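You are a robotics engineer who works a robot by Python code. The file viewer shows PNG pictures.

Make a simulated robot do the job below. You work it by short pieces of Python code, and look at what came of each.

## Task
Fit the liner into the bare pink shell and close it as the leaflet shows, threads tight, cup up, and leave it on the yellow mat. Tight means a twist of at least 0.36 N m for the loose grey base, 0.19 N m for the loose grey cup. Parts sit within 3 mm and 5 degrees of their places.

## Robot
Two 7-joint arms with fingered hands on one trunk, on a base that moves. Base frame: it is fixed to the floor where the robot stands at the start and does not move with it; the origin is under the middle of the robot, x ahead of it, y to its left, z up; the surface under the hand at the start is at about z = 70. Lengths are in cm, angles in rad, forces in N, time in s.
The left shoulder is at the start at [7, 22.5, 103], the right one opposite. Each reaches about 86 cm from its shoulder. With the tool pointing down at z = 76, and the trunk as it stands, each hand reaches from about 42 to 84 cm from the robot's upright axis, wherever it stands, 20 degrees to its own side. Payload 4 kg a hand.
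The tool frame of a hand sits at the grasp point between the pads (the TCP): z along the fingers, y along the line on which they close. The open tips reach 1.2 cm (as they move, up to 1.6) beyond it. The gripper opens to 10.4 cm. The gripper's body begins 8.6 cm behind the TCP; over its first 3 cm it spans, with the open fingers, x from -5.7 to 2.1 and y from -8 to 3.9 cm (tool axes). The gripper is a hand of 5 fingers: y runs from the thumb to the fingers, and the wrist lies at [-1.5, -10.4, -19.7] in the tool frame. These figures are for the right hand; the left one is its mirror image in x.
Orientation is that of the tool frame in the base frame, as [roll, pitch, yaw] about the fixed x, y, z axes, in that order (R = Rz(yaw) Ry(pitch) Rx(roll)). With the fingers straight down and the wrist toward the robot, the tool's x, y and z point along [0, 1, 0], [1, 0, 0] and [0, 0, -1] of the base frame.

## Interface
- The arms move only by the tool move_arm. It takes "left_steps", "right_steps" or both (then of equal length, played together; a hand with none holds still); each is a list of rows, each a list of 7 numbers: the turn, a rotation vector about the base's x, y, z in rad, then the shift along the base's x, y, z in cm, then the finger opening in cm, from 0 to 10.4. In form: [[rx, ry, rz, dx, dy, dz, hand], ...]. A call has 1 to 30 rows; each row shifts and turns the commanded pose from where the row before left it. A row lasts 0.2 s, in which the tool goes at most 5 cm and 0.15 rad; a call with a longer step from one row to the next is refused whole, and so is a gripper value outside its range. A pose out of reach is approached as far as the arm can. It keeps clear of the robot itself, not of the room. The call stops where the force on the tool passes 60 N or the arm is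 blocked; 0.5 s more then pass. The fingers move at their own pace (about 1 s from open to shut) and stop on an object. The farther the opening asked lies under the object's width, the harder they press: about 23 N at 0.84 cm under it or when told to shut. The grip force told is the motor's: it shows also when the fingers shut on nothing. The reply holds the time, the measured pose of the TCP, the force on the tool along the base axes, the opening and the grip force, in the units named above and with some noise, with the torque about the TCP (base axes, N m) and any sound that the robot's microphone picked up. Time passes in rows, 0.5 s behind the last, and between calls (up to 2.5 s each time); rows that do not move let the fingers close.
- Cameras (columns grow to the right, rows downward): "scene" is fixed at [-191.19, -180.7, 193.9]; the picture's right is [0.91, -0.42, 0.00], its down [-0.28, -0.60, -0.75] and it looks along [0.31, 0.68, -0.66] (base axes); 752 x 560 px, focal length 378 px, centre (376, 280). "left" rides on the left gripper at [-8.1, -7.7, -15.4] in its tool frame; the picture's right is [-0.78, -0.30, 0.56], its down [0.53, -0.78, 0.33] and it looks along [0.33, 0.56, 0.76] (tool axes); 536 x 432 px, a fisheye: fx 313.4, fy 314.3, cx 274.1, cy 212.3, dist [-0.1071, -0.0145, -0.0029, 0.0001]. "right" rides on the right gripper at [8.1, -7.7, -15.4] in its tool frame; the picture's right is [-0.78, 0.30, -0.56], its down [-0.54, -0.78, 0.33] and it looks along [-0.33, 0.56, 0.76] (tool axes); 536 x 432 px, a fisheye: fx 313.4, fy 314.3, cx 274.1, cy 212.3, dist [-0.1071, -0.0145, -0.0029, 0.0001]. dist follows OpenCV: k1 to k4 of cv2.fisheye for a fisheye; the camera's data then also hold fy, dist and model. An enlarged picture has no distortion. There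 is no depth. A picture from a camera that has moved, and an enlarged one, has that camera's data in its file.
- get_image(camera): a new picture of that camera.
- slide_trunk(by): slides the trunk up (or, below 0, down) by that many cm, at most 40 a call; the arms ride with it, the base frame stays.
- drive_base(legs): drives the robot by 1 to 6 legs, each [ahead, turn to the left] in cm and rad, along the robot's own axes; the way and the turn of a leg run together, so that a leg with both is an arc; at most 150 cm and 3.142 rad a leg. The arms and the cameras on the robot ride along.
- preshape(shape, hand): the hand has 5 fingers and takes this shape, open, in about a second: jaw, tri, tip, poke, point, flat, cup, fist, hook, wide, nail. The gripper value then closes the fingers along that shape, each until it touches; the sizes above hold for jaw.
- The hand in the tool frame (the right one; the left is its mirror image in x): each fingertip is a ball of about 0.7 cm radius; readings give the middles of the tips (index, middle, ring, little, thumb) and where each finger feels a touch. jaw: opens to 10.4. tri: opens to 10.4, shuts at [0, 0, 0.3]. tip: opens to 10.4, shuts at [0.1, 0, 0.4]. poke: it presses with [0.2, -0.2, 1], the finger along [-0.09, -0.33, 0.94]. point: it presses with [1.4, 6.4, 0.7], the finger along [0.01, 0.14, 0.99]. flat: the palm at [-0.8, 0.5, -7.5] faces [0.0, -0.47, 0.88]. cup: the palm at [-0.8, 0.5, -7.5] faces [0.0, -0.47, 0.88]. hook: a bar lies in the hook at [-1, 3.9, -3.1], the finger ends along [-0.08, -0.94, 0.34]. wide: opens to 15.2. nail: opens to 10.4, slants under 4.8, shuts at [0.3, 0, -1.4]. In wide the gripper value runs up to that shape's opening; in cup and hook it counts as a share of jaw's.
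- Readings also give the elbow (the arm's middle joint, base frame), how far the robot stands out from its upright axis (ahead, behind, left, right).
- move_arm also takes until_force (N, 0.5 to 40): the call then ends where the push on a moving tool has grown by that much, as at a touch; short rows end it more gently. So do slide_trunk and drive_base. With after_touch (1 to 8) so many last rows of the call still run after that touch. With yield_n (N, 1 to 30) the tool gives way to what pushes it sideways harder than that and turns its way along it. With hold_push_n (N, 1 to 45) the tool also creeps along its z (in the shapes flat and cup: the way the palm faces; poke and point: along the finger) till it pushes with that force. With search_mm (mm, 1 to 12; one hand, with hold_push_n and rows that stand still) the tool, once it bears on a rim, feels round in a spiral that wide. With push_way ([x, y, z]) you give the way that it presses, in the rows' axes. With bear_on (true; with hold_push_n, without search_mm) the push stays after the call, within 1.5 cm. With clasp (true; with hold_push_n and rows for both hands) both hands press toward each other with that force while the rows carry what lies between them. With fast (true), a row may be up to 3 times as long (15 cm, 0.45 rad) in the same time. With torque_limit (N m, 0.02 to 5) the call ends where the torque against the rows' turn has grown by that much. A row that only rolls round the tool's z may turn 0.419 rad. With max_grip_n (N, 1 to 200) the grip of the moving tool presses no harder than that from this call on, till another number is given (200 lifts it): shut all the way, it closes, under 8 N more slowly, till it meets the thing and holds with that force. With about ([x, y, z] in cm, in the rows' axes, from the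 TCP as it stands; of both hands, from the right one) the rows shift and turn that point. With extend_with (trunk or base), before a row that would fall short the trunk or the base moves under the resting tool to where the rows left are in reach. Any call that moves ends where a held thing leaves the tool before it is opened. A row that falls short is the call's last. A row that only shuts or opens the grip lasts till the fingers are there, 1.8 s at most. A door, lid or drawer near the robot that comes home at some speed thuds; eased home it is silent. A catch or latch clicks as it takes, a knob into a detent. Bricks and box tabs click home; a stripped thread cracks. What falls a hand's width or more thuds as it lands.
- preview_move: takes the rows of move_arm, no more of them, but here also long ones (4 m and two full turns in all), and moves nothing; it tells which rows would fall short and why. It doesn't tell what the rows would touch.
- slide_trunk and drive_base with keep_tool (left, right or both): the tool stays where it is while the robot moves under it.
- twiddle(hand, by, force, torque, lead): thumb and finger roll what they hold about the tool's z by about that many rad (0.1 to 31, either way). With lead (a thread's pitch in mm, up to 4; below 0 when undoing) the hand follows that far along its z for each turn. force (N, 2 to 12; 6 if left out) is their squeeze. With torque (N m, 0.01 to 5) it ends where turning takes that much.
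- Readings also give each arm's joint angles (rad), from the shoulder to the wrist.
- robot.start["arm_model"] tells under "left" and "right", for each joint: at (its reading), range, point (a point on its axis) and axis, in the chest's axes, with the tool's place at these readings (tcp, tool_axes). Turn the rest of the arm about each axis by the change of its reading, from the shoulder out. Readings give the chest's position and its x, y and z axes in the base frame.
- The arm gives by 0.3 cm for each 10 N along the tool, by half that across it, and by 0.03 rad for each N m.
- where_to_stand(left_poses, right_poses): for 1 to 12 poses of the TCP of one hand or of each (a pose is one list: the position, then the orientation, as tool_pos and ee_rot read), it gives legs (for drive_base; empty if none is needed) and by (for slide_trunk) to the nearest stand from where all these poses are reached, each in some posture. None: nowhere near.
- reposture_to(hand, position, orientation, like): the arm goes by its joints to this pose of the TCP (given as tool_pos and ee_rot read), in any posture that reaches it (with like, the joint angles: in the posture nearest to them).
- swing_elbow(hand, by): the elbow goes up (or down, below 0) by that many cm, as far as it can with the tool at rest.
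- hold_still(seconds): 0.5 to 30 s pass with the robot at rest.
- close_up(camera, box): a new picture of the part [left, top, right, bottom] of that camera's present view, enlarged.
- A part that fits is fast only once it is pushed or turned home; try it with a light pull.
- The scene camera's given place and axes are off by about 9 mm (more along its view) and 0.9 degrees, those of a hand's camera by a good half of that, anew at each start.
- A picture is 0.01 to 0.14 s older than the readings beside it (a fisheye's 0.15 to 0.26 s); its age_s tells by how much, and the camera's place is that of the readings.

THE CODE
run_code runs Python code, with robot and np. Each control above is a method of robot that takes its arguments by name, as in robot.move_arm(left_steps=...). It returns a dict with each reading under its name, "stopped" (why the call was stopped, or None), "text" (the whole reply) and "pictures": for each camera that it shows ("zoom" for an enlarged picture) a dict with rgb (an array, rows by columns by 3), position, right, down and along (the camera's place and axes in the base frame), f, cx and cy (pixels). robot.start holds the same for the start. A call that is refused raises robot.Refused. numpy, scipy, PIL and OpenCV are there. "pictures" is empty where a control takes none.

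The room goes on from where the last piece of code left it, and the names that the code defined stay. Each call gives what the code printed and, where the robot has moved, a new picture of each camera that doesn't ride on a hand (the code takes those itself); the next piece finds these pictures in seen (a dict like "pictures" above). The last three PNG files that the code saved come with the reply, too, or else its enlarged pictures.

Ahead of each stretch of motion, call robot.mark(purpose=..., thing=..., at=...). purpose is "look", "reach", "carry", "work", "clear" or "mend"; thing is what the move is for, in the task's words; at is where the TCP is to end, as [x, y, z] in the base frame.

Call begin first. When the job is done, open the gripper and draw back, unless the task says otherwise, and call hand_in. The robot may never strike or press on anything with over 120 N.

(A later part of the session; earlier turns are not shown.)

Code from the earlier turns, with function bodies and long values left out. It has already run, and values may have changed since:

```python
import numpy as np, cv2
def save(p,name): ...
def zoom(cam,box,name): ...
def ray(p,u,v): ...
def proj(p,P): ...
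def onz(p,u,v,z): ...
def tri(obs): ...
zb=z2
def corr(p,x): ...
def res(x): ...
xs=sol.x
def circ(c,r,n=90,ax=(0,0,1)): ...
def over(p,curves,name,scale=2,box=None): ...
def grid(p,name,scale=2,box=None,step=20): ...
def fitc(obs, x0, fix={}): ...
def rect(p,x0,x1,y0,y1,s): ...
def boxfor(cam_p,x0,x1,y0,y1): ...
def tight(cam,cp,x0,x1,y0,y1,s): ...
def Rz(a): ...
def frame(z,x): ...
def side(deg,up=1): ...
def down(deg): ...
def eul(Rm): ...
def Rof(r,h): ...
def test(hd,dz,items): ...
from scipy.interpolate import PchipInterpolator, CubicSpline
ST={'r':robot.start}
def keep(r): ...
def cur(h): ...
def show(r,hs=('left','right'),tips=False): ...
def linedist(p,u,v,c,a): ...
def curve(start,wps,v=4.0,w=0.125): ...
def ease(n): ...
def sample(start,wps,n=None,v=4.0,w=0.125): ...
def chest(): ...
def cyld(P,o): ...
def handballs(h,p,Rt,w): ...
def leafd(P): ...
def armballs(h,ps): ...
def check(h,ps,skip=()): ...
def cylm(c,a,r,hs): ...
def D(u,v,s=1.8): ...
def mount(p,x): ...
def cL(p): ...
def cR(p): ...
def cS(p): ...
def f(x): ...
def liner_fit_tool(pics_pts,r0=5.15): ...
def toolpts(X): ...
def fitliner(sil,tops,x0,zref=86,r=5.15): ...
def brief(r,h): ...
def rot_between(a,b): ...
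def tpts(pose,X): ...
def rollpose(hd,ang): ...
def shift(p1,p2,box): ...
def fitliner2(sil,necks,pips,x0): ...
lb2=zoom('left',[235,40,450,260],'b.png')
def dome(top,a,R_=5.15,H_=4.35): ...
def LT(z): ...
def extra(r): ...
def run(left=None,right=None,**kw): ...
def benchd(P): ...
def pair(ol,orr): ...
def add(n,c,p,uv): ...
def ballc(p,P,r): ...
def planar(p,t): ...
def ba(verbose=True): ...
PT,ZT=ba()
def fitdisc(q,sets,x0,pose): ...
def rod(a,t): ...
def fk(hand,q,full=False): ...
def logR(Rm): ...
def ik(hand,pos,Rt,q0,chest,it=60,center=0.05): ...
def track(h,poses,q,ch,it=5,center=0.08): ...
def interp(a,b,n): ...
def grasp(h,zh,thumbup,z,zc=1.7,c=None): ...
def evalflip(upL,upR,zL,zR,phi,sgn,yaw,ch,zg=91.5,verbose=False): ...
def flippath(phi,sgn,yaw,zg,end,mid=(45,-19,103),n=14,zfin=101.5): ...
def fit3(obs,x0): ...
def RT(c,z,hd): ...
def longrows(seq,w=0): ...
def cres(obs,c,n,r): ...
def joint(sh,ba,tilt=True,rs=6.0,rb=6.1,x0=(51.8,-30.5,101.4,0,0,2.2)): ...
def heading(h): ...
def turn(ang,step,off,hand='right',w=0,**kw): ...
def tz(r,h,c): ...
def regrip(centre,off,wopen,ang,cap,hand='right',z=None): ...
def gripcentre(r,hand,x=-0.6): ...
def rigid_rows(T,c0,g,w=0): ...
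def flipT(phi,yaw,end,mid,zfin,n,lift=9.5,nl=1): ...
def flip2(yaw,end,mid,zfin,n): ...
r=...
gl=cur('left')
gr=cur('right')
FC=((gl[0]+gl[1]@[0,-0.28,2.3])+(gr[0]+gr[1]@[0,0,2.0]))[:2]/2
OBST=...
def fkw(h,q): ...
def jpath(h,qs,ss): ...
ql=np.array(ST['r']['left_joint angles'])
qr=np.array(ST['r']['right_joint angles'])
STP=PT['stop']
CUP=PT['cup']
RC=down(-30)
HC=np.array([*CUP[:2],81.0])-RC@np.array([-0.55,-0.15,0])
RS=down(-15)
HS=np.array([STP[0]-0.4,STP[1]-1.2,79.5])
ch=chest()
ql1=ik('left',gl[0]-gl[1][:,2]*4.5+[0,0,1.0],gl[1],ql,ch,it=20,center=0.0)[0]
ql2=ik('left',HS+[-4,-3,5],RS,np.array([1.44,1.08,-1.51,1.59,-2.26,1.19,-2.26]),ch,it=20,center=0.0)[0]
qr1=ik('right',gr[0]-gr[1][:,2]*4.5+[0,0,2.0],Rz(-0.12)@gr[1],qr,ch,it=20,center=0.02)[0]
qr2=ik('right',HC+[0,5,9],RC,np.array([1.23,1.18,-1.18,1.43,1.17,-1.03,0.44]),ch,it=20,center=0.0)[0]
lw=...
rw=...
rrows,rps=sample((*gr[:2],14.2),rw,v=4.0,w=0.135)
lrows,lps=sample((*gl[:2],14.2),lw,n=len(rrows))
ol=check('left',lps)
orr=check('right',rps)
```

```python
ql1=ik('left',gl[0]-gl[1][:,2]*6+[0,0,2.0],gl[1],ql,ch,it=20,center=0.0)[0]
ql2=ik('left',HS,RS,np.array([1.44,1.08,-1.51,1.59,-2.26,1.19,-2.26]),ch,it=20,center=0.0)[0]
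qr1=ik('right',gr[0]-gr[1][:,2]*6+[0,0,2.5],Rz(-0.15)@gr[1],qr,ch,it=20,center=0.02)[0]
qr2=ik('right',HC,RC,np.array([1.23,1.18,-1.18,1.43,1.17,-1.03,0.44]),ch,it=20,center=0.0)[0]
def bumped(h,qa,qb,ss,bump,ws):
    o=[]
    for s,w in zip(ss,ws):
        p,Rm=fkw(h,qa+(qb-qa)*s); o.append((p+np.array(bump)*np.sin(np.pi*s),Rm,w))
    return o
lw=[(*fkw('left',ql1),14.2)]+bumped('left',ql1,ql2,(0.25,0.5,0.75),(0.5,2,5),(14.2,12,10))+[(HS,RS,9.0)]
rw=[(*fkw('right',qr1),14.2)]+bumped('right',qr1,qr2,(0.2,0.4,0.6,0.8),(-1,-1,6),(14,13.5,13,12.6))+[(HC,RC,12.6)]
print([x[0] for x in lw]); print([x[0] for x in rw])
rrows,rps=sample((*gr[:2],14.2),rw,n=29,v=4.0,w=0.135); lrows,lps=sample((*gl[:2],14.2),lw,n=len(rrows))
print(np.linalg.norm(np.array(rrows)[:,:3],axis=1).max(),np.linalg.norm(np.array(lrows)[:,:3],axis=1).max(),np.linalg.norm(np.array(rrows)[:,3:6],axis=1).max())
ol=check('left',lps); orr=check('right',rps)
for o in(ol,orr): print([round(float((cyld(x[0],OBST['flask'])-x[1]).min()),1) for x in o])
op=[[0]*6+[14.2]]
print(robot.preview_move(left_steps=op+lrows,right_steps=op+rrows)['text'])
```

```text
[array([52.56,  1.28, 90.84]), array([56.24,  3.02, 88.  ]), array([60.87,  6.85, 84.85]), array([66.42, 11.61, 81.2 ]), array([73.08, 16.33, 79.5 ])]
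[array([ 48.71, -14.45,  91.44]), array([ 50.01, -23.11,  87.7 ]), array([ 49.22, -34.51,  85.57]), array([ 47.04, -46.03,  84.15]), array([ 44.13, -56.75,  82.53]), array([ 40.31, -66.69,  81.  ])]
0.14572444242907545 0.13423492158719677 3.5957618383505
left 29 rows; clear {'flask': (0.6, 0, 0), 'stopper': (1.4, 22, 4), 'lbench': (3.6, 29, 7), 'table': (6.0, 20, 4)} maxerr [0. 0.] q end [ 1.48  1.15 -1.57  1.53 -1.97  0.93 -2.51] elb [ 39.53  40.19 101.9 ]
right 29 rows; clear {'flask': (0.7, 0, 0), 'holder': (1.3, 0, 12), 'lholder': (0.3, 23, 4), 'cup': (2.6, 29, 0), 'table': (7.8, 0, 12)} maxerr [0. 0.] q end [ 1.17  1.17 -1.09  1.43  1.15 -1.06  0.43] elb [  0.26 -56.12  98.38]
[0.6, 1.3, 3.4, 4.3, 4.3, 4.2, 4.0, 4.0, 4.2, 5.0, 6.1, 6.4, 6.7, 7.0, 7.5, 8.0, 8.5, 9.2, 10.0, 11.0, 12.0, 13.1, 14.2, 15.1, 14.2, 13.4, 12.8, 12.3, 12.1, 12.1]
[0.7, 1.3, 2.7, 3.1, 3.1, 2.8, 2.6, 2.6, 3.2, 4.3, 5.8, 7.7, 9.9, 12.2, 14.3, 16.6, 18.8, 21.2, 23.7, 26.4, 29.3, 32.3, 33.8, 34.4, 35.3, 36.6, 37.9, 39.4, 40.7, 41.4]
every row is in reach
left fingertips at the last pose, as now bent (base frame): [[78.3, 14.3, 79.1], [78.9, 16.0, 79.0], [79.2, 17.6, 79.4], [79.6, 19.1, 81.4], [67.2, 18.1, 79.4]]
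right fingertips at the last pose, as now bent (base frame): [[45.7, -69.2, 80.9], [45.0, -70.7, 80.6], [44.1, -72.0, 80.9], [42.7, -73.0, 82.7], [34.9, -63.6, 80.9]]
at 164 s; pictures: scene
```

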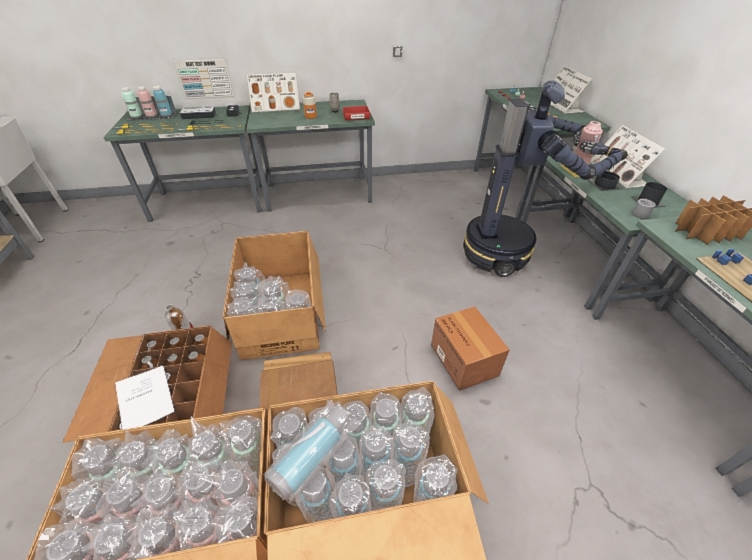

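```python
def bumped(h,qa,qb,ss,bumps,ws):
    o=[]
    for s,b,w in zip(ss,bumps,ws):
        p,Rm=fkw(h,qa+(qb-qa)*s); o.append((p+np.array(b),Rm,w))
    return o
lw=[(*fkw('left',ql1),14.2)]+bumped('left',ql1,ql2,(0.25,0.5,0.75),[(0.4,1.4,4),(0.5,2,6.5),(0.3,1.4,6.5)],(14.2,12,10))+[(HS,RS,9.0)]
rw=[(*fkw('right',qr1),14.2)]+bumped('right',qr1,qr2,(0.2,0.4,0.6,0.8),[(-0.6,-0.8,4),(-1.5,-1,7.5),(-3,-1,9),(-2.5,-1,7.5)],(14,13.5,13,12.6))+[(HC,RC,12.6)]
rrows,rps=sample((*gr[:2],14.2),rw,n=29,v=4.0,w=0.135); lrows,lps=sample((*gl[:2],14.2),lw,n=len(rrows))
mx=max(np.linalg.norm(np.array(rrows)[:,:3],axis=1).max(),np.linalg.norm(np.array(lrows)[:,:3],axis=1).max()); print(mx)
ol=check('left',lps); orr=check('right',rps)
mc=min(float((cyld(x[0],OBST[k])-x[1]).min()) for o in(ol,orr) for x in o[2:] for k in('flask','stopper','lholder','cup')); print(mc)
t=robot.preview_move(left_steps=op+lrows,right_steps=op+rrows)['text']; print(t.split('\n')[0])
if mc>2.4 and mx<0.15 and 'every row' in t:
    robot.mark(purpose='reach',thing='stopper',at=[float(STP[0]),float(STP[1]),74.0])
    r=run(left=op+lrows,right=op+rrows); show(r)
    L=robot.get_image(camera='left')['pictures']['left']; save(L,'l.png')
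    R=robot.get_image(camera='right')['pictures']['right']; save(R,'r.png')
```

```text
0.14572444242907545
left 29 rows; clear {'flask': (0.6, 0, 0), 'stopper': (4.0, 26, 4), 'lbench': (3.6, 29, 7), 'table': (7.8, 0, 12)} maxerr [0. 0.] q end [ 1.49  1.15 -1.58  1.53 -1.96  0.93 -2.51] elb [ 39.53  40.19 101.96]
right 29 rows; clear {'flask': (0.7, 0, 0), 'holder': (1.3, 0, 12), 'lholder': (4.3, 25, 3), 'cup': (2.6, 29, 0), 'table': (7.8, 0, 12)} maxerr [0. 0.] q end [ 1.2   1.17 -1.14  1.43  1.16 -1.04  0.43] elb [  0.22 -56.19  98.84]
2.6361775699030328
every row is in reach
t 171.7 stopped None
left pos [73.04, 16.38, 79.61] rot [3.141, -0.002, 1.307] F [0.0, -0.3, -0.1] T [0.01, -0.02, 0.0] w 8.96 g 0.0
   q [1.312, 1.148, -1.342, 1.534, -2.016, 0.997, -2.557] elb [39.24, 40.26, 99.99]
right pos [40.43, -66.71, 81.07] rot [3.138, -0.003, 1.047] F [-0.5, 0.4, 0.7] T [0.03, -0.01, -0.04] w 12.66 g 0.2
   q [1.014, 1.127, -0.864, 1.436, 1.082, -1.119, 0.391] elb [0.47, -55.61, 96.2]
   left joints allow a turn about the tool's z of [0.175, -2.269]
   right joints allow a turn about the tool's z of [2.269, -1.396]
at 172 s; pictures: scene, l.png, r.png
```

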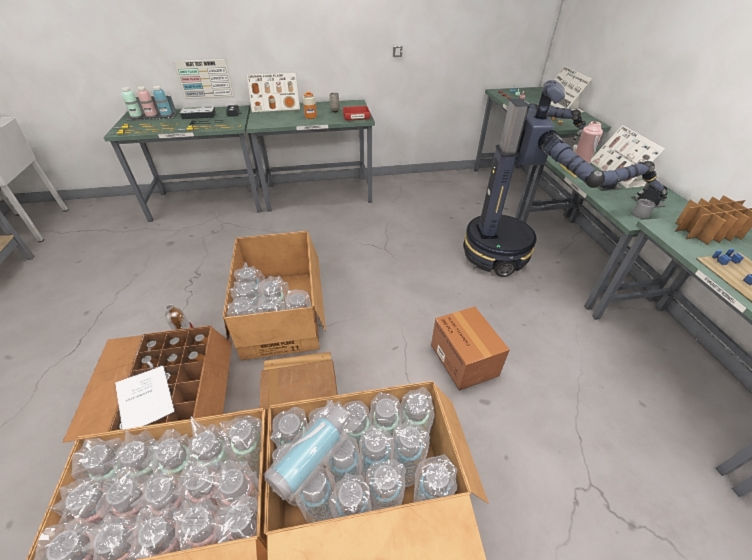

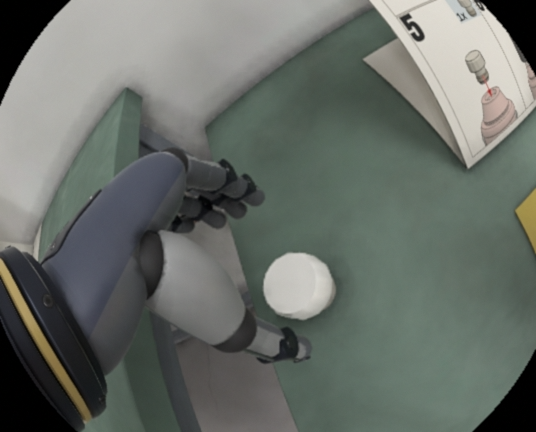

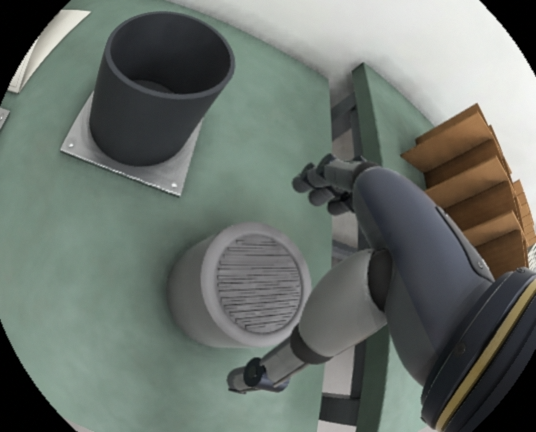

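```python
lg1=zoom('left',[245,235,355,340],'a.png'); q=cL(lg1)
over(q,[circ(STP,2.15),circ(STP-[0,0,0.3],2.45),circ(STP-[0,0,2.1],2.55)],'a.png',1.8)
rk1=zoom('right',[155,205,330,365],'b.png'); q=cR(rk1)
over(q,[circ(CUP,4.45),circ(CUP,3.6),circ([*CUP[:2],70],4.85)],'b.png',1.8)
s23=corr(zoom('scene',[560,115,620,185],'c.png'),xs)
over(cS(s23),[circ([*FC,104.9],2.95),circ([*FC,70.15],5.3),circ([*FC,73.6],6.1),circ([*FC,99.5],6.1)],'c.png',1.4)
```

```text
4.39 times; it has an f, cx and cy of its own (536, 536, 3)
2.55 times; it has an f, cx and cy of its own (536, 536, 3)
8.00 times; it has an f, cx and cy of its own (560, 752, 3)
at 172 s; pictures: a.png, b.png, c.png
```

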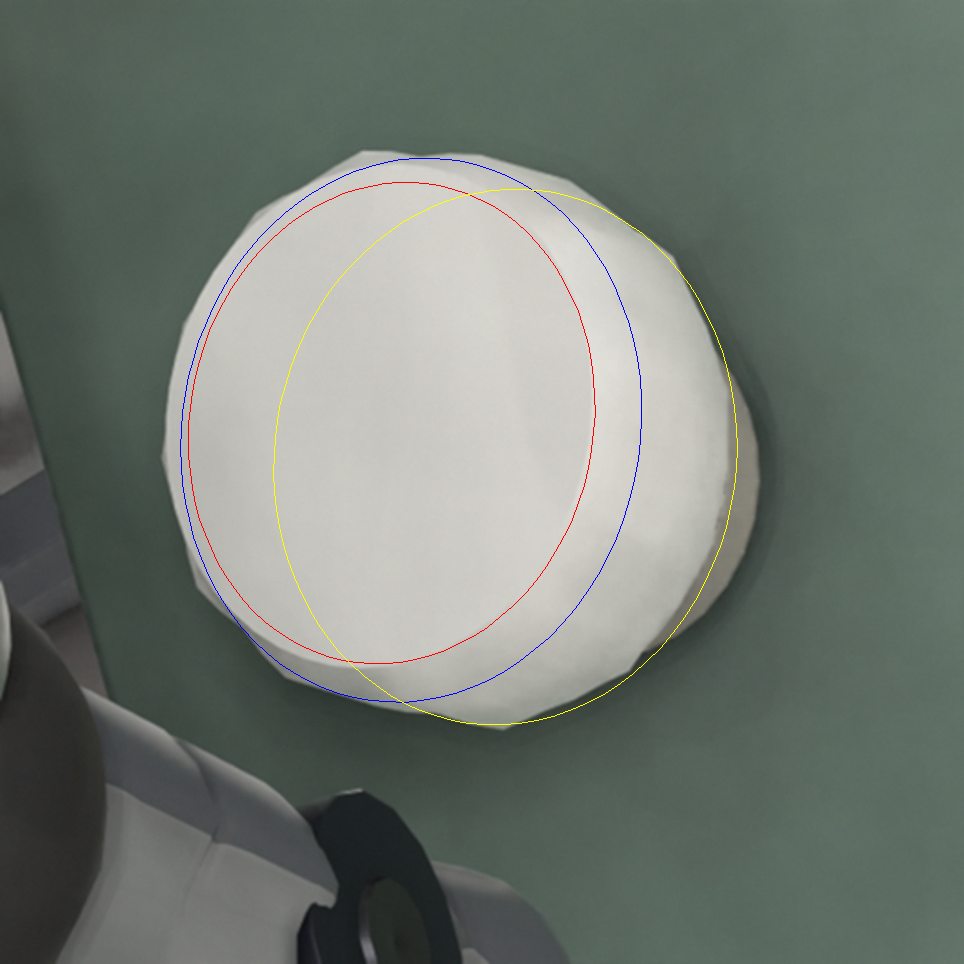

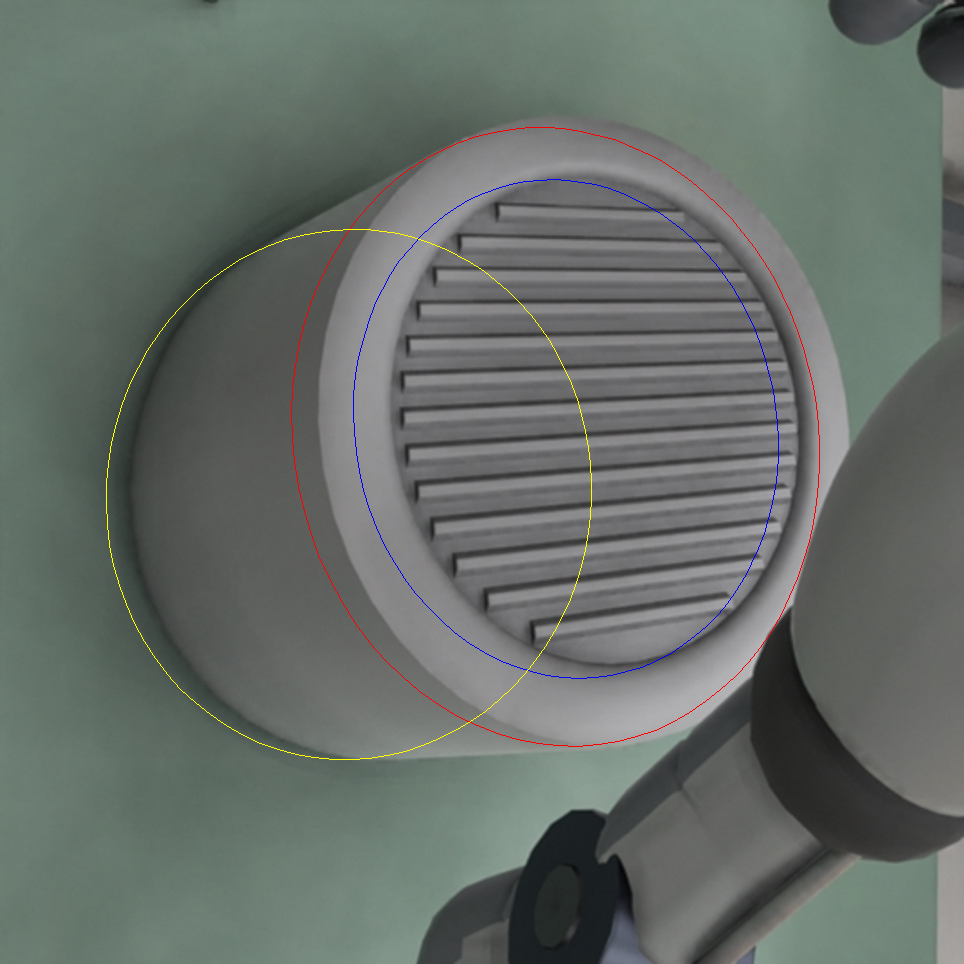

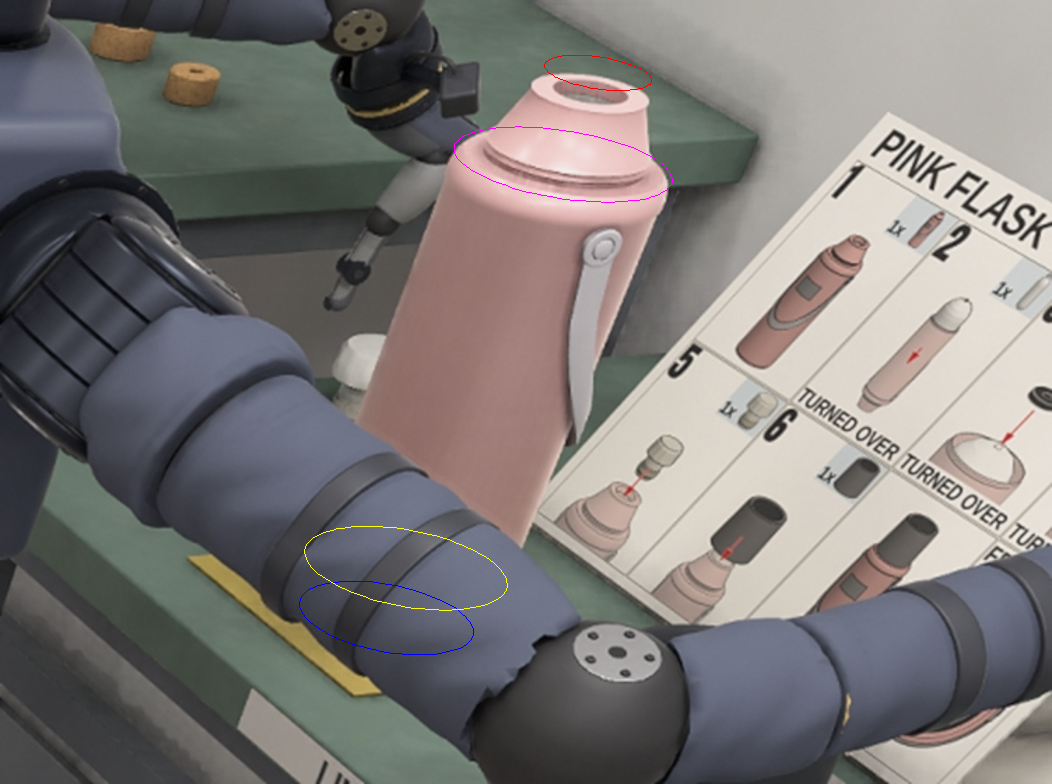

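```python
cp_,e=tri([(cR(rk1),*D(583,424)),(cL(lb2),*D(810,324)),(cR(zb),404,358)]); print(cp_,e)
xc,e=fitc([(cR(rk1),*D(u,v)) for u,v in[(319,410),(345,260),(430,155),(550,115),(680,155),(800,280),(848,430),(345,545),(440,690),(560,743)]],[40,-67.3,78,4.45],{2:78.1}); print(xc,e)
xs_,e=fitc([(cL(lg1),*D(u,v)) for u,v in[(168,420),(215,275),(370,165),(520,215),(590,350),(580,500),(480,635),(350,665),(225,600)]],[73.5,17.5,74.9,2.2],{2:74.9}); print(xs_,e)
CUP=xc[:3].copy(); STP=xs_[:3].copy()
r=keep(robot.preshape(shape='tri',hand='left')); extra(r); print(r['left_fingertips'])
CO=np.array([-0.55,-0.2,0]); SO=np.array([0.1,-0.1,0])
PS=np.array([*STP[:2],74.05])-RS@SO; PC=np.array([*CUP[:2],77.0])-RC@CO
lrows,lps=sample(cur('left'),[(PS+[0,0,2.8],RS,7.8),(PS,RS,7.0)],n=5); rrows,rps=sample(cur('right'),[(PC+[0,0,2.2],RC,11.8),(PC,RC,11.4)],n=5)
r=run(left=lrows,right=rrows); brief(r,'left'); brief(r,'right')
if not r['stopped'] and np.linalg.norm(r['left_wrist_force'])<3 and np.linalg.norm(r['right_wrist_force'])<3:
    r=run(left=[[0]*7]*2,right=[[0]*7]*2,max_grip_n=13); brief(r,'left'); brief(r,'right')
lg2=zoom('left',[215,180,340,330],'a.png'); pose_lg2=cur('left')[:2]; grid(lg2,'a.png',1.8,step=40)
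rk2=zoom('right',[160,170,340,370],'b.png'); pose_rk2=cur('right')[:2]; grid(rk2,'b.png',1.8,step=40)
```

```text
[ 39.81 -66.89  78.21] [0.08, 0.1, 0.06]
[ 39.95 -67.47  78.1    4.55] [-0.06  0.04  0.07  0.05 -0.08 -0.06  0.07 -0.06  0.04  0.01]
[73.59 17.56 74.9   2.26] [ 0.01 -0.    0.01 -0.02 -0.01  0.02  0.02 -0.03 -0.01]
[[-0.82, 5.76, 0.35], [0.74, 5.92, 0.44], [2.39, -0.72, -5.09], [3.72, -0.87, -5.76], [0.02, -5.85, 0.17]]
left pos [73.73, 17.52, 74.06] F None [0.3, -0.5, -0.2] T [-0.01, -0.04, 0.02] w 6.87 g 0.1 stop None
    tips [[-0.92, 4.17, 0.35], [0.86, 4.14, 0.36], [2.45, -0.67, -5.5], [3.7, -0.76, -6.22], [-0.02, -4.21, 0.32]]
    touch None
right pos [40.19, -67.05, 77.01] F None [-1.1, -0.6, -0.2] T [-0.01, -0.03, 0.0] w 11.68 g 9.6 stop None
    tips [[0.61, 6.06, 0.02], [-1.08, 6.35, -0.03], [-2.71, 6.44, -0.29], [-4.32, 6.12, -2.23], [-0.04, -5.45, 0.15]]
    touch None
left pos [73.74, 17.52, 74.08] F [0.07, 0.07, 0.04] [-0.3, 0.3, 0.0] T [0.01, 0.01, 0.0] w 4.31 g 13.8 stop None
    tips [[-0.92, 2.88, 0.4], [0.9, 2.72, 0.34], [2.49, -0.71, -5.95], [3.52, -0.7, -6.65], [0.07, -3.01, 0.36]]
    touch [[-0.8, 2.41, 0.42], [0.66, 2.26, 0.42], None, None, [-0.2, -2.58, 0.27]]
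right pos [40.33, -67.19, 77.0] F [-0.06, 0.04, 0.29] [0.2, 0.4, 1.5] T [-0.05, -0.11, 0.02] w 9.32 g 13.4 stop None
    tips [[0.56, 5.44, 0.43], [-1.06, 4.9, 0.41], [-2.71, 4.74, 0.03], [-4.19, 4.92, -1.5], [-0.04, -5.36, 0.31]]
    touch [[0.57, 4.35, -0.9], [-1.02, 4.51, 0.45], [-2.58, 4.16, -0.03], None, [-0.01, -4.72, -0.72]]
3.32 times; it has an f, cx and cy of its own (536, 536, 3)
2.25 times; it has an f, cx and cy of its own (536, 536, 3)
at 176 s; pictures: scene, a.png, b.png
```

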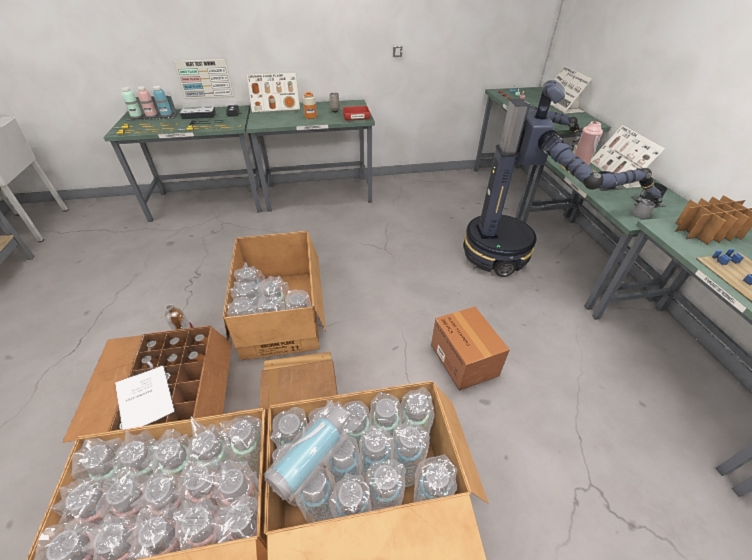

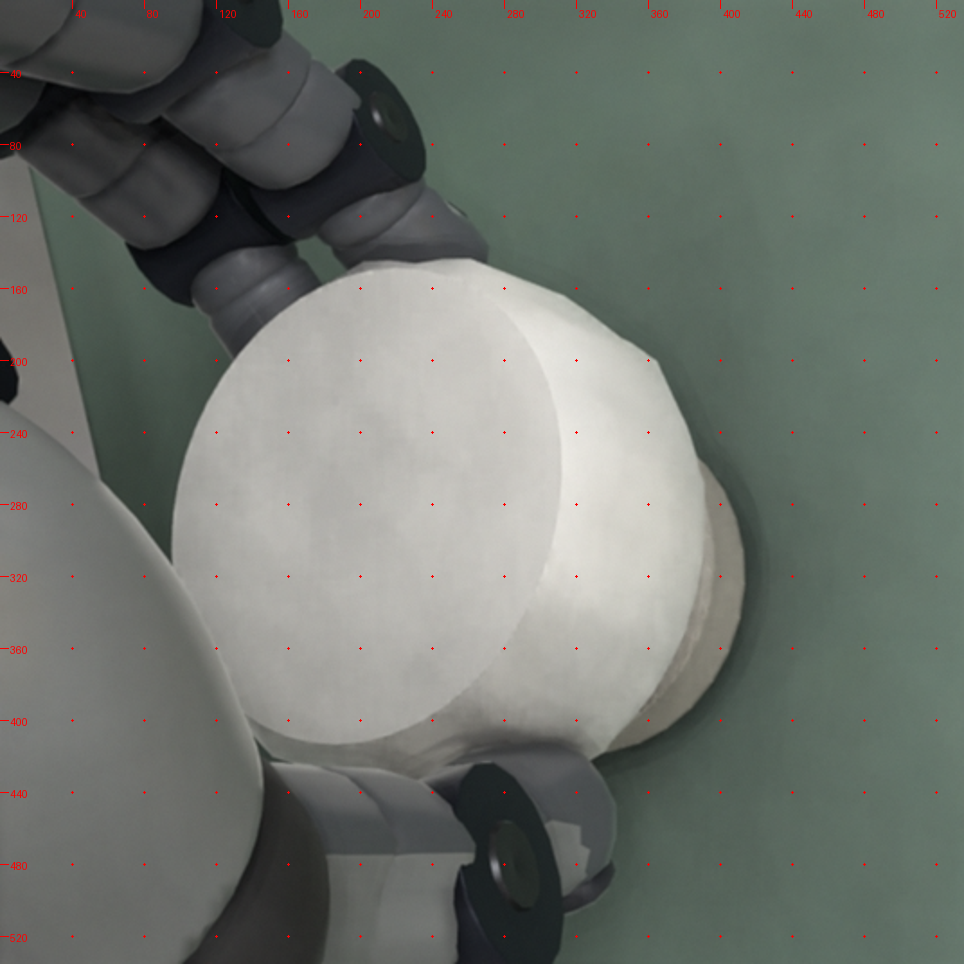

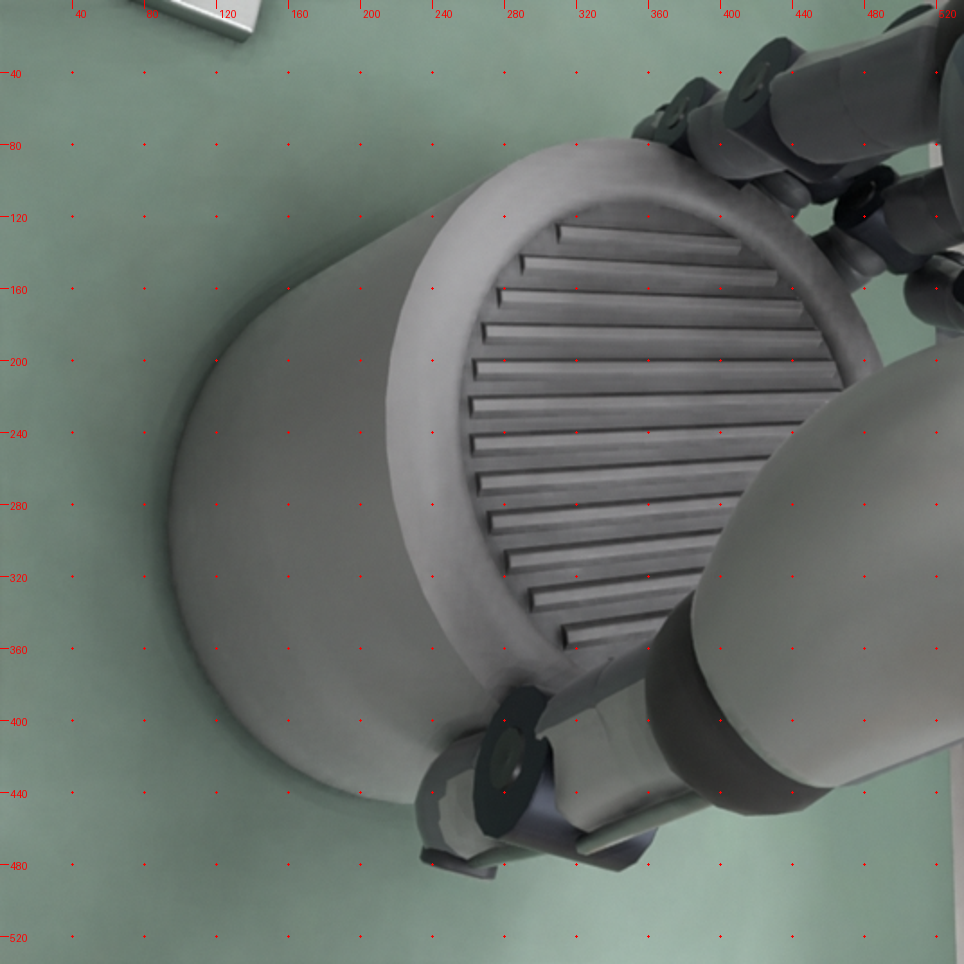

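```python
xs2,e=fitc([(cL(lg2),*D(u,v)) for u,v in[(172,530),(200,410),(290,305),(400,269),(490,300),(550,390),(561,480),(530,610),(440,710),(335,744),(260,722)]],[73.6,17.5,74.9,2.2],{2:74.9}); print(xs2,e)
SO=pose_lg2[1].T@(xs2[:3]-pose_lg2[0]); print('stopper top in tool',SO); SO[2]=0
xc2,e=fitc([(cR(rk2),*D(u,v)) for u,v in[(386,420),(410,285),(490,175),(600,139),(700,160),(800,240),(880,365),(405,550),(470,675)]],[40,-67.3,78,4.5],{2:78.15}); print(xc2,e)
CO=pose_rk2[1].T@(xc2[:3]-pose_rk2[0]); print('cup top in tool',CO); CO[2]=0
robot.mark(purpose='carry',thing='stopper',at=[float(FC[0]),float(FC[1]),105.0])
r=keep(robot.slide_trunk(by=11)); extra(r); brief(r,'left'); brief(r,'right')
OBST.pop('stopper',None); OBST.pop('cup',None); OBST['flask']=(FC,6.3,69,99); OBST['neck']=(FC,4.0,99,103.7)
RS2=down(-22); PS2=np.array([*FC,109.4])-RS2@SO
lrows,lps=sample((*cur('left')[:2],0),[([67,12,100],down(-16),0),([56,-1.5,111],down(-20),0),(PS2,RS2,0)],v=3.6)
rrows,rps=sample((*cur('right')[:2],0),[([42,-55,101],down(-5),0),([47,-28,110],down(45),0)],n=len(lrows))
print(len(lrows),np.linalg.norm(np.array(rrows)[:,:3],axis=1).max(),np.linalg.norm(np.array(rrows)[:,3:6],axis=1).max())
ol=check('left',[(a,b,5) for a,b,c in lps]); orr=check('right',[(a,b,9.5) for a,b,c in rps]); print(pair(ol,orr))
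print([round(float(min(cyld(circ(a-[0,0,4.1],1.9),OBST[k]).min() for k in('flask','neck'))),1) for a,b,c in lps])
print(robot.preview_move(left_steps=lrows,right_steps=rrows)['text'].split('\n')[0])
```

```text
[73.72 17.56 74.9   2.31] [ 0.01  0.04 -0.01 -0.03 -0.01  0.    0.    0.04 -0.   -0.02 -0.03]
stopper top in tool [ 0.04 -0.03 -0.82]
[ 39.96 -67.49  78.15   4.55] [-0.05 -0.02  0.05  0.03  0.01 -0.09  0.05 -0.01  0.03]
cup top in tool [-0.44 -0.16 -1.15]
left pos [73.81, 17.48, 84.84] F None [0.4, -0.5, -0.7] T [-0.01, 0.01, -0.03] w 4.29 g 13.1 stop None
    tips [[-0.92, 2.88, 0.4], [0.74, 2.7, 0.4], [2.63, -0.44, -6.48], [3.67, -0.68, -7.04], [0.07, -3.01, 0.36]]
    touch [[-0.84, 2.3, 0.4], [0.66, 2.19, 0.4], None, None, [-0.05, -2.62, 0.38]]
right pos [40.42, -67.17, 87.81] F None [0.0, 0.6, 0.0] T [0.01, -0.03, 0.01] w 9.41 g 13.4 stop None
    tips [[0.57, 5.26, 0.44], [-1.14, 4.97, 0.52], [-2.77, 4.56, -0.03], [-4.19, 4.92, -1.5], [0.05, -5.49, 0.33]]
    touch [[0.56, 4.32, -0.86], [-1.03, 4.61, 0.53], [-2.59, 4.12, 0.04], None, [0.02, -4.78, -0.71]]
14 0.11425392085096463 4.020293571244055
left 14 rows; clear {'flask': (9.5, 14, 0), 'neck': (4.8, 14, 0), 'lbench': (3.0, 0, 5)} maxerr [0. 0.] q end [ 2.08  0.74 -1.65  2.05 -1.75  1.46 -1.82] elb [ 43.47  29.37 126.47]
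right 14 rows; clear {} maxerr [0. 0.] q end [ 1.64  0.67 -1.18  1.63  1.76 -1.36 -0.16] elb [ 16.53 -51.09 116.79]
[67.0, 66.0, 63.7, 60.6, 57.1, 53.4, 49.4, 45.1, 40.3, 35.1, 29.7, 24.0, 18.2, 13.4, 11.0]
[25.2, 24.7, 23.5, 21.8, 19.9, 17.8, 15.5, 12.9, 10.3, 8.5, 5.9, 3.7, 2.9, 2.2, 1.6]
every row is in reach
at 178 s; pictures: scene
```

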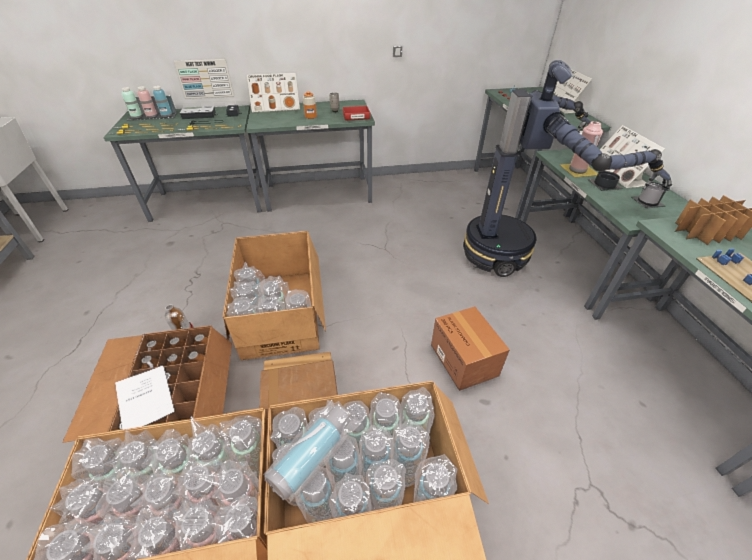

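```python
r=run(left=lrows,right=rrows); show(r); brief(r,'right')
lh1=zoom('left',[215,180,400,370],'a.png'); pose_lh1=cur('left')[:2]; grid(lh1,'a.png',1.8,step=40)
R=robot.get_image(camera='right')['pictures']['right']
uv=proj(cR(R),[*FC,105])[0]; print(uv)
BOXR=[int(uv[0]-65),max(0,int(uv[1]-60)),int(uv[0]+65),int(uv[1]+60)]
rl1=zoom('right',BOXR,'b.png'); grid(rl1,'b.png',1.8,step=40)
s24=corr(zoom('scene',[578,105,613,140],'c.png'),xs); grid(s24,'c.png',1.3,step=40)
```

```text
t 181.3 stopped None
left pos [50.82, -6.85, 109.72] rot [-3.14, -0.002, 1.189] F [0.1, 0.9, -1.0] T [0.0, -0.02, 0.01] w 4.24 g 13.4
   q [1.738, 0.698, -1.236, 2.039, -1.888, 1.738, -1.897] elb [46.05, 27.03, 119.02]
right pos [46.84, -28.07, 110.19] rot [-3.141, -0.004, 2.355] F [0.4, 0.3, 0.5] T [-0.01, 0.02, 0.02] w 9.23 g 13.3
   q [1.452, 0.571, -0.876, 1.621, 1.59, -1.566, -0.138] elb [18.91, -49.38, 111.61]
   left_touch [[-0.76, 2.27, 0.45], [0.67, 2.22, 0.39], None, None, [-0.16, -2.62, 0.35]]
   right_touch [[0.56, 4.27, -0.91], [-0.99, 4.53, 0.37], [-2.6, 4.13, -0.02], None, [-0.06, -4.71, -0.79]]
   left joints allow a turn about the tool's z of [0.873, -5.411]
   right joints allow a turn about the tool's z of [3.316, -1.571]
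right pos [46.84, -28.07, 110.19] F None [0.4, 0.3, 0.5] T [-0.01, 0.02, 0.02] w 9.23 g 13.3 stop None
    tips [[0.56, 5.33, 0.41], [-1.1, 5.04, 0.47], [-2.74, 4.68, 0.04], [-4.19, 4.92, -1.5], [-0.05, -5.38, 0.28]]
    touch [[0.56, 4.27, -0.91], [-0.99, 4.53, 0.37], [-2.6, 4.13, -0.02], None, [-0.06, -4.71, -0.79]]
2.31 times; it has an f, cx and cy of its own (536, 536, 3)
[208.01  68.88]
2.55 times; it has an f, cx and cy of its own (536, 536, 3)
16.00 times; it has an f, cx and cy of its own (560, 752, 3)
at 181 s; pictures: scene, a.png, b.png, c.png
```

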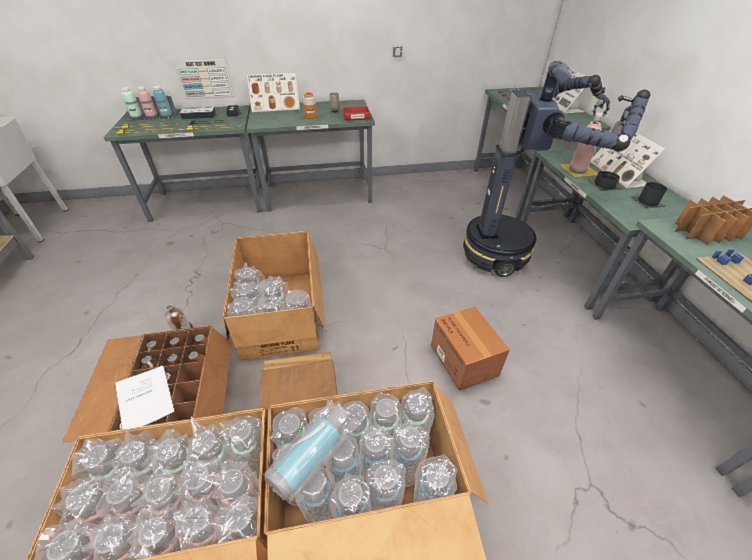

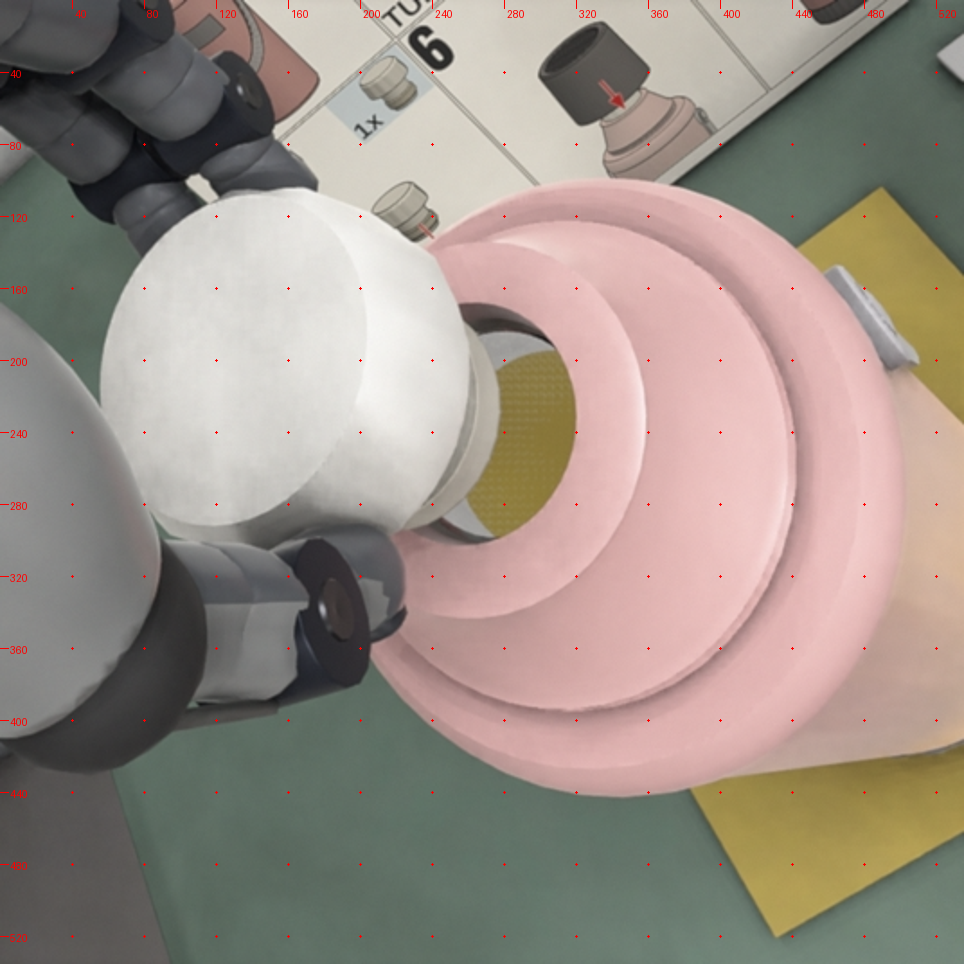

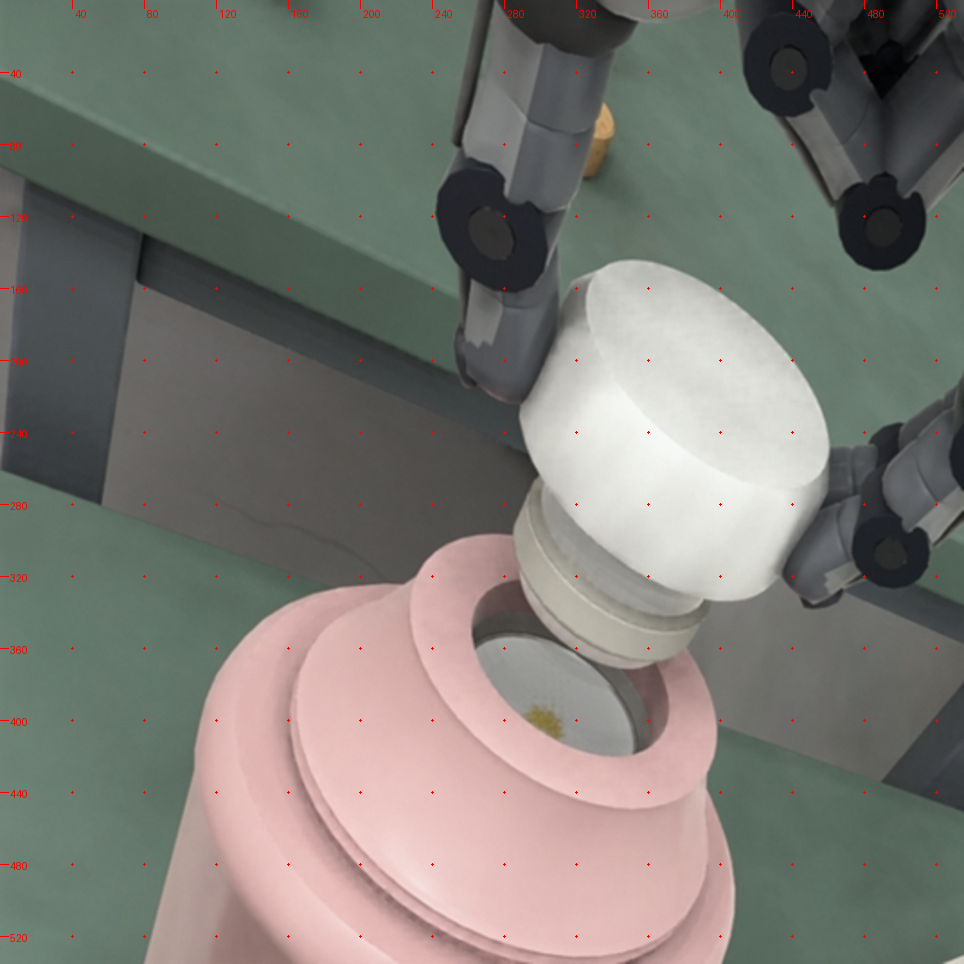

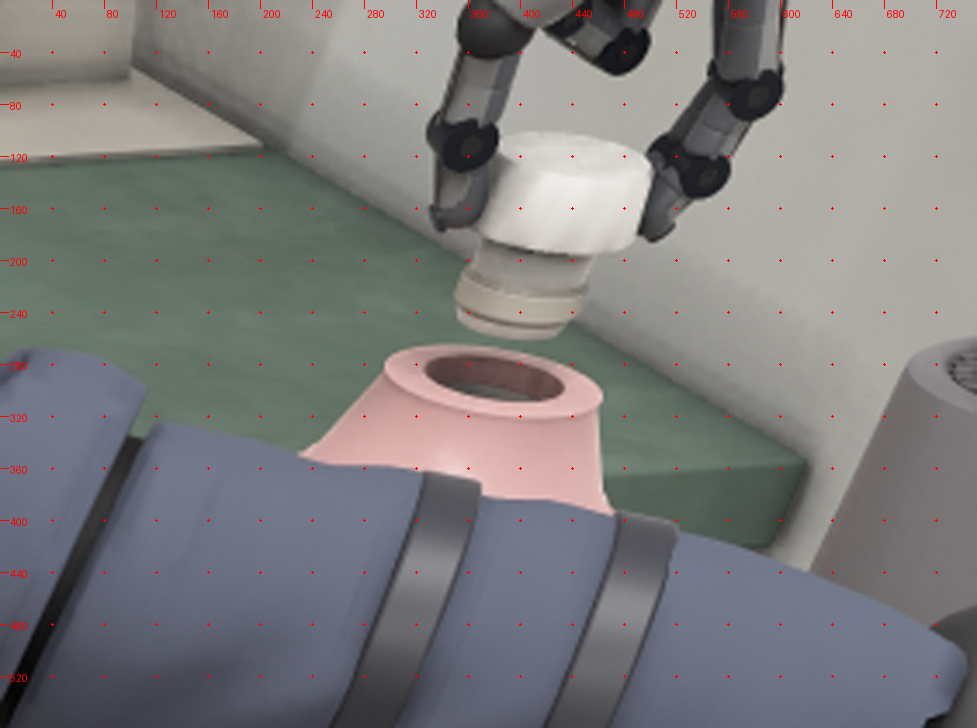

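```python
mo=[(cL(lh1),*D(u,v)) for u,v in[(440,248),(490,241),(580,280),(632,355),(646,430),(625,520),(560,590),(470,618),(410,608)]]+[(cR(rl1),*D(u,v)) for u,v in[(410,600),(430,555),(490,534),(425,665),(490,745),(570,795),(640,808),(700,780),(717,725),(690,655)]]
st=[(cL(lh1),*D(u,v)) for u,v in[(100,380),(125,285),(200,207),(260,194),(335,230),(367,320),(350,420),(290,500),(215,525),(150,505)]]+[(cR(rl1),*D(u,v)) for u,v in[(586,300),(600,268),(640,260),(720,295),(800,370),(829,445),(800,485),(720,465),(640,400)]]
xm=fit3(mo,[*FC,103.6,0,0,3.2]); xst=fit3(st,[*FC,110.5,0,0,2.25])
xm2,_=fitc(mo,[*FC,103.6,3.2]); xst2,_=fitc(st,[*FC,110.5,2.25]); print(xm2,xst2,xm2[:3]-xst2[:3])
print(tri([(cS(s24),*D(493,381,1.3)),(cR(rl1),*D(563,671))]),tri([(cS(s24),*D(577,152,1.3)),(cR(rl1),*D(707,373))]))
ring=[circ(xst2[:3]-[0,0,h],r_) for h,r_ in((3.7,1.87),(4.45,1.87),(4.9,1.6))]
over(cR(rl1),ring+[circ(xm2[:3],xm2[3]),circ(xm2[:3],2.05)],'b.png',3,box=[200,130,480,470])
over(cL(lh1),ring+[circ(xm2[:3],xm2[3]),circ(xm2[:3],2.05)],'a.png',3,box=[100,90,400,380])
```

```text
[50.628, -7.434, 104.321, 0.004, 0.01, 3.226] res 0.131
[50.483, -7.298, 111.154, 0.015, 0.028, 2.215] res 0.122
[ 50.62  -7.45 104.35   3.21] [ 50.45  -7.34 111.21   2.17] [ 0.17 -0.11 -6.86]
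(array([ 50.95,  -6.83, 103.63]), [0.04, 0.04]) (array([ 50.96,  -6.64, 110.68]), [0.04, 0.04])
at 181 s; pictures: b.png, a.png
```

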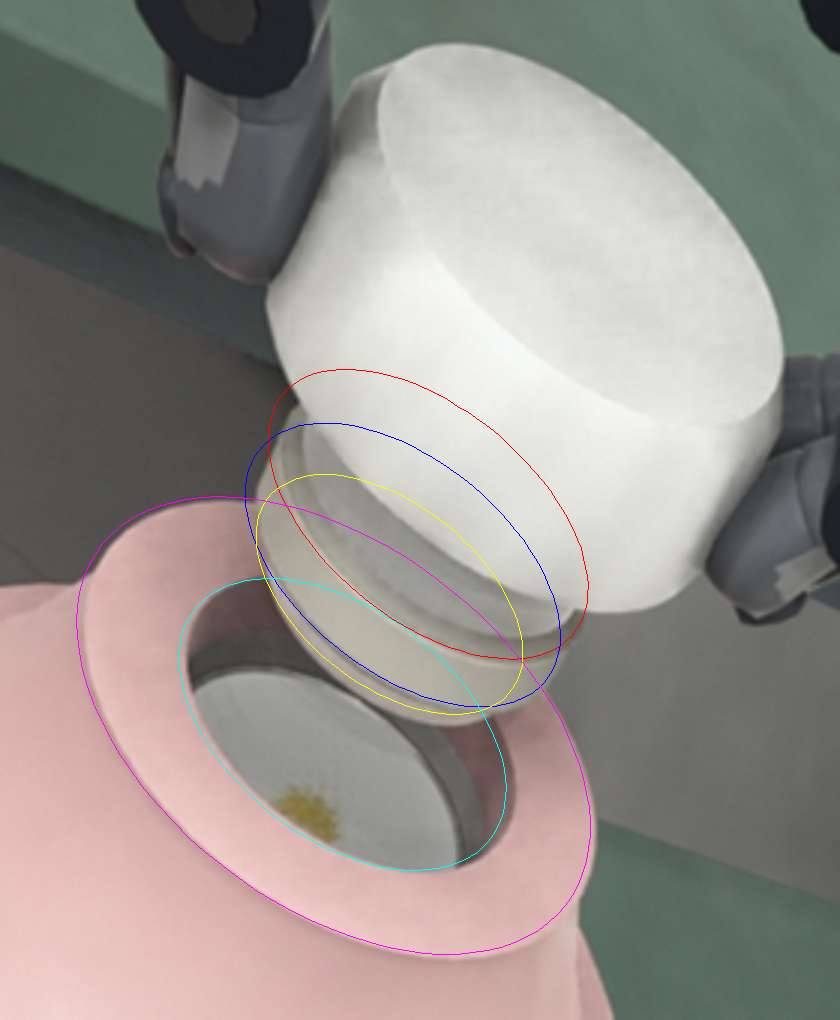

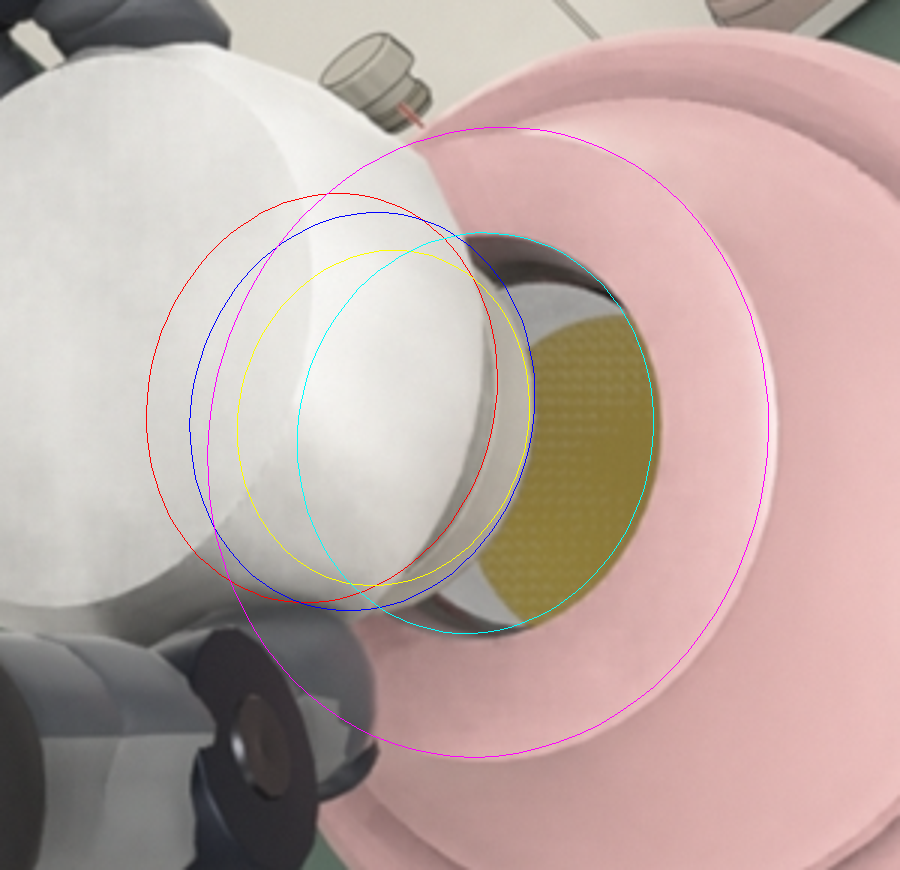

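```python
r=run(left=[[0,0,0,0.1,-0.15,-0.5,0]]+[[0,0,0,0,0,-0.5,0]]*5+[[0,0,0,0,0,-0.25,0]]*10,until_force=6,max_grip_n=200); brief(r,'left')
rl2=zoom('right',BOXR,'b.png')
s25=corr(zoom('scene',[578,105,613,140],'c.png'),xs)
```

```text
>> stopped in row 11 (left hand): the force on the tool changed by as much as was asked; the commanded pose now lies on the row's line, as far along as the tool got
left pos [50.8, -6.99, 106.19] F None [-0.2, 0.3, 1.0] T [0.0, 0.02, 0.0] w 3.74 g 22.7 stop stopped in row 11 (left hand): the force on the tool changed by as much as was asked; the commanded pose now lies on the row's line, as far along as the tool got
    tips [[-0.92, 2.88, 0.4], [0.9, 2.74, 0.44], [2.56, -0.39, -6.55], [3.67, -0.68, -7.04], [0.04, -2.98, 0.3]]
    touch [[-0.89, 2.37, 0.55], [0.7, 2.27, 0.44], None, None, [-0.01, -2.54, 0.3]]
2.55 times; it has an f, cx and cy of its own (536, 536, 3)
16.00 times; it has an f, cx and cy of its own (560, 752, 3)
at 184 s; pictures: scene, b.png, c.png
```

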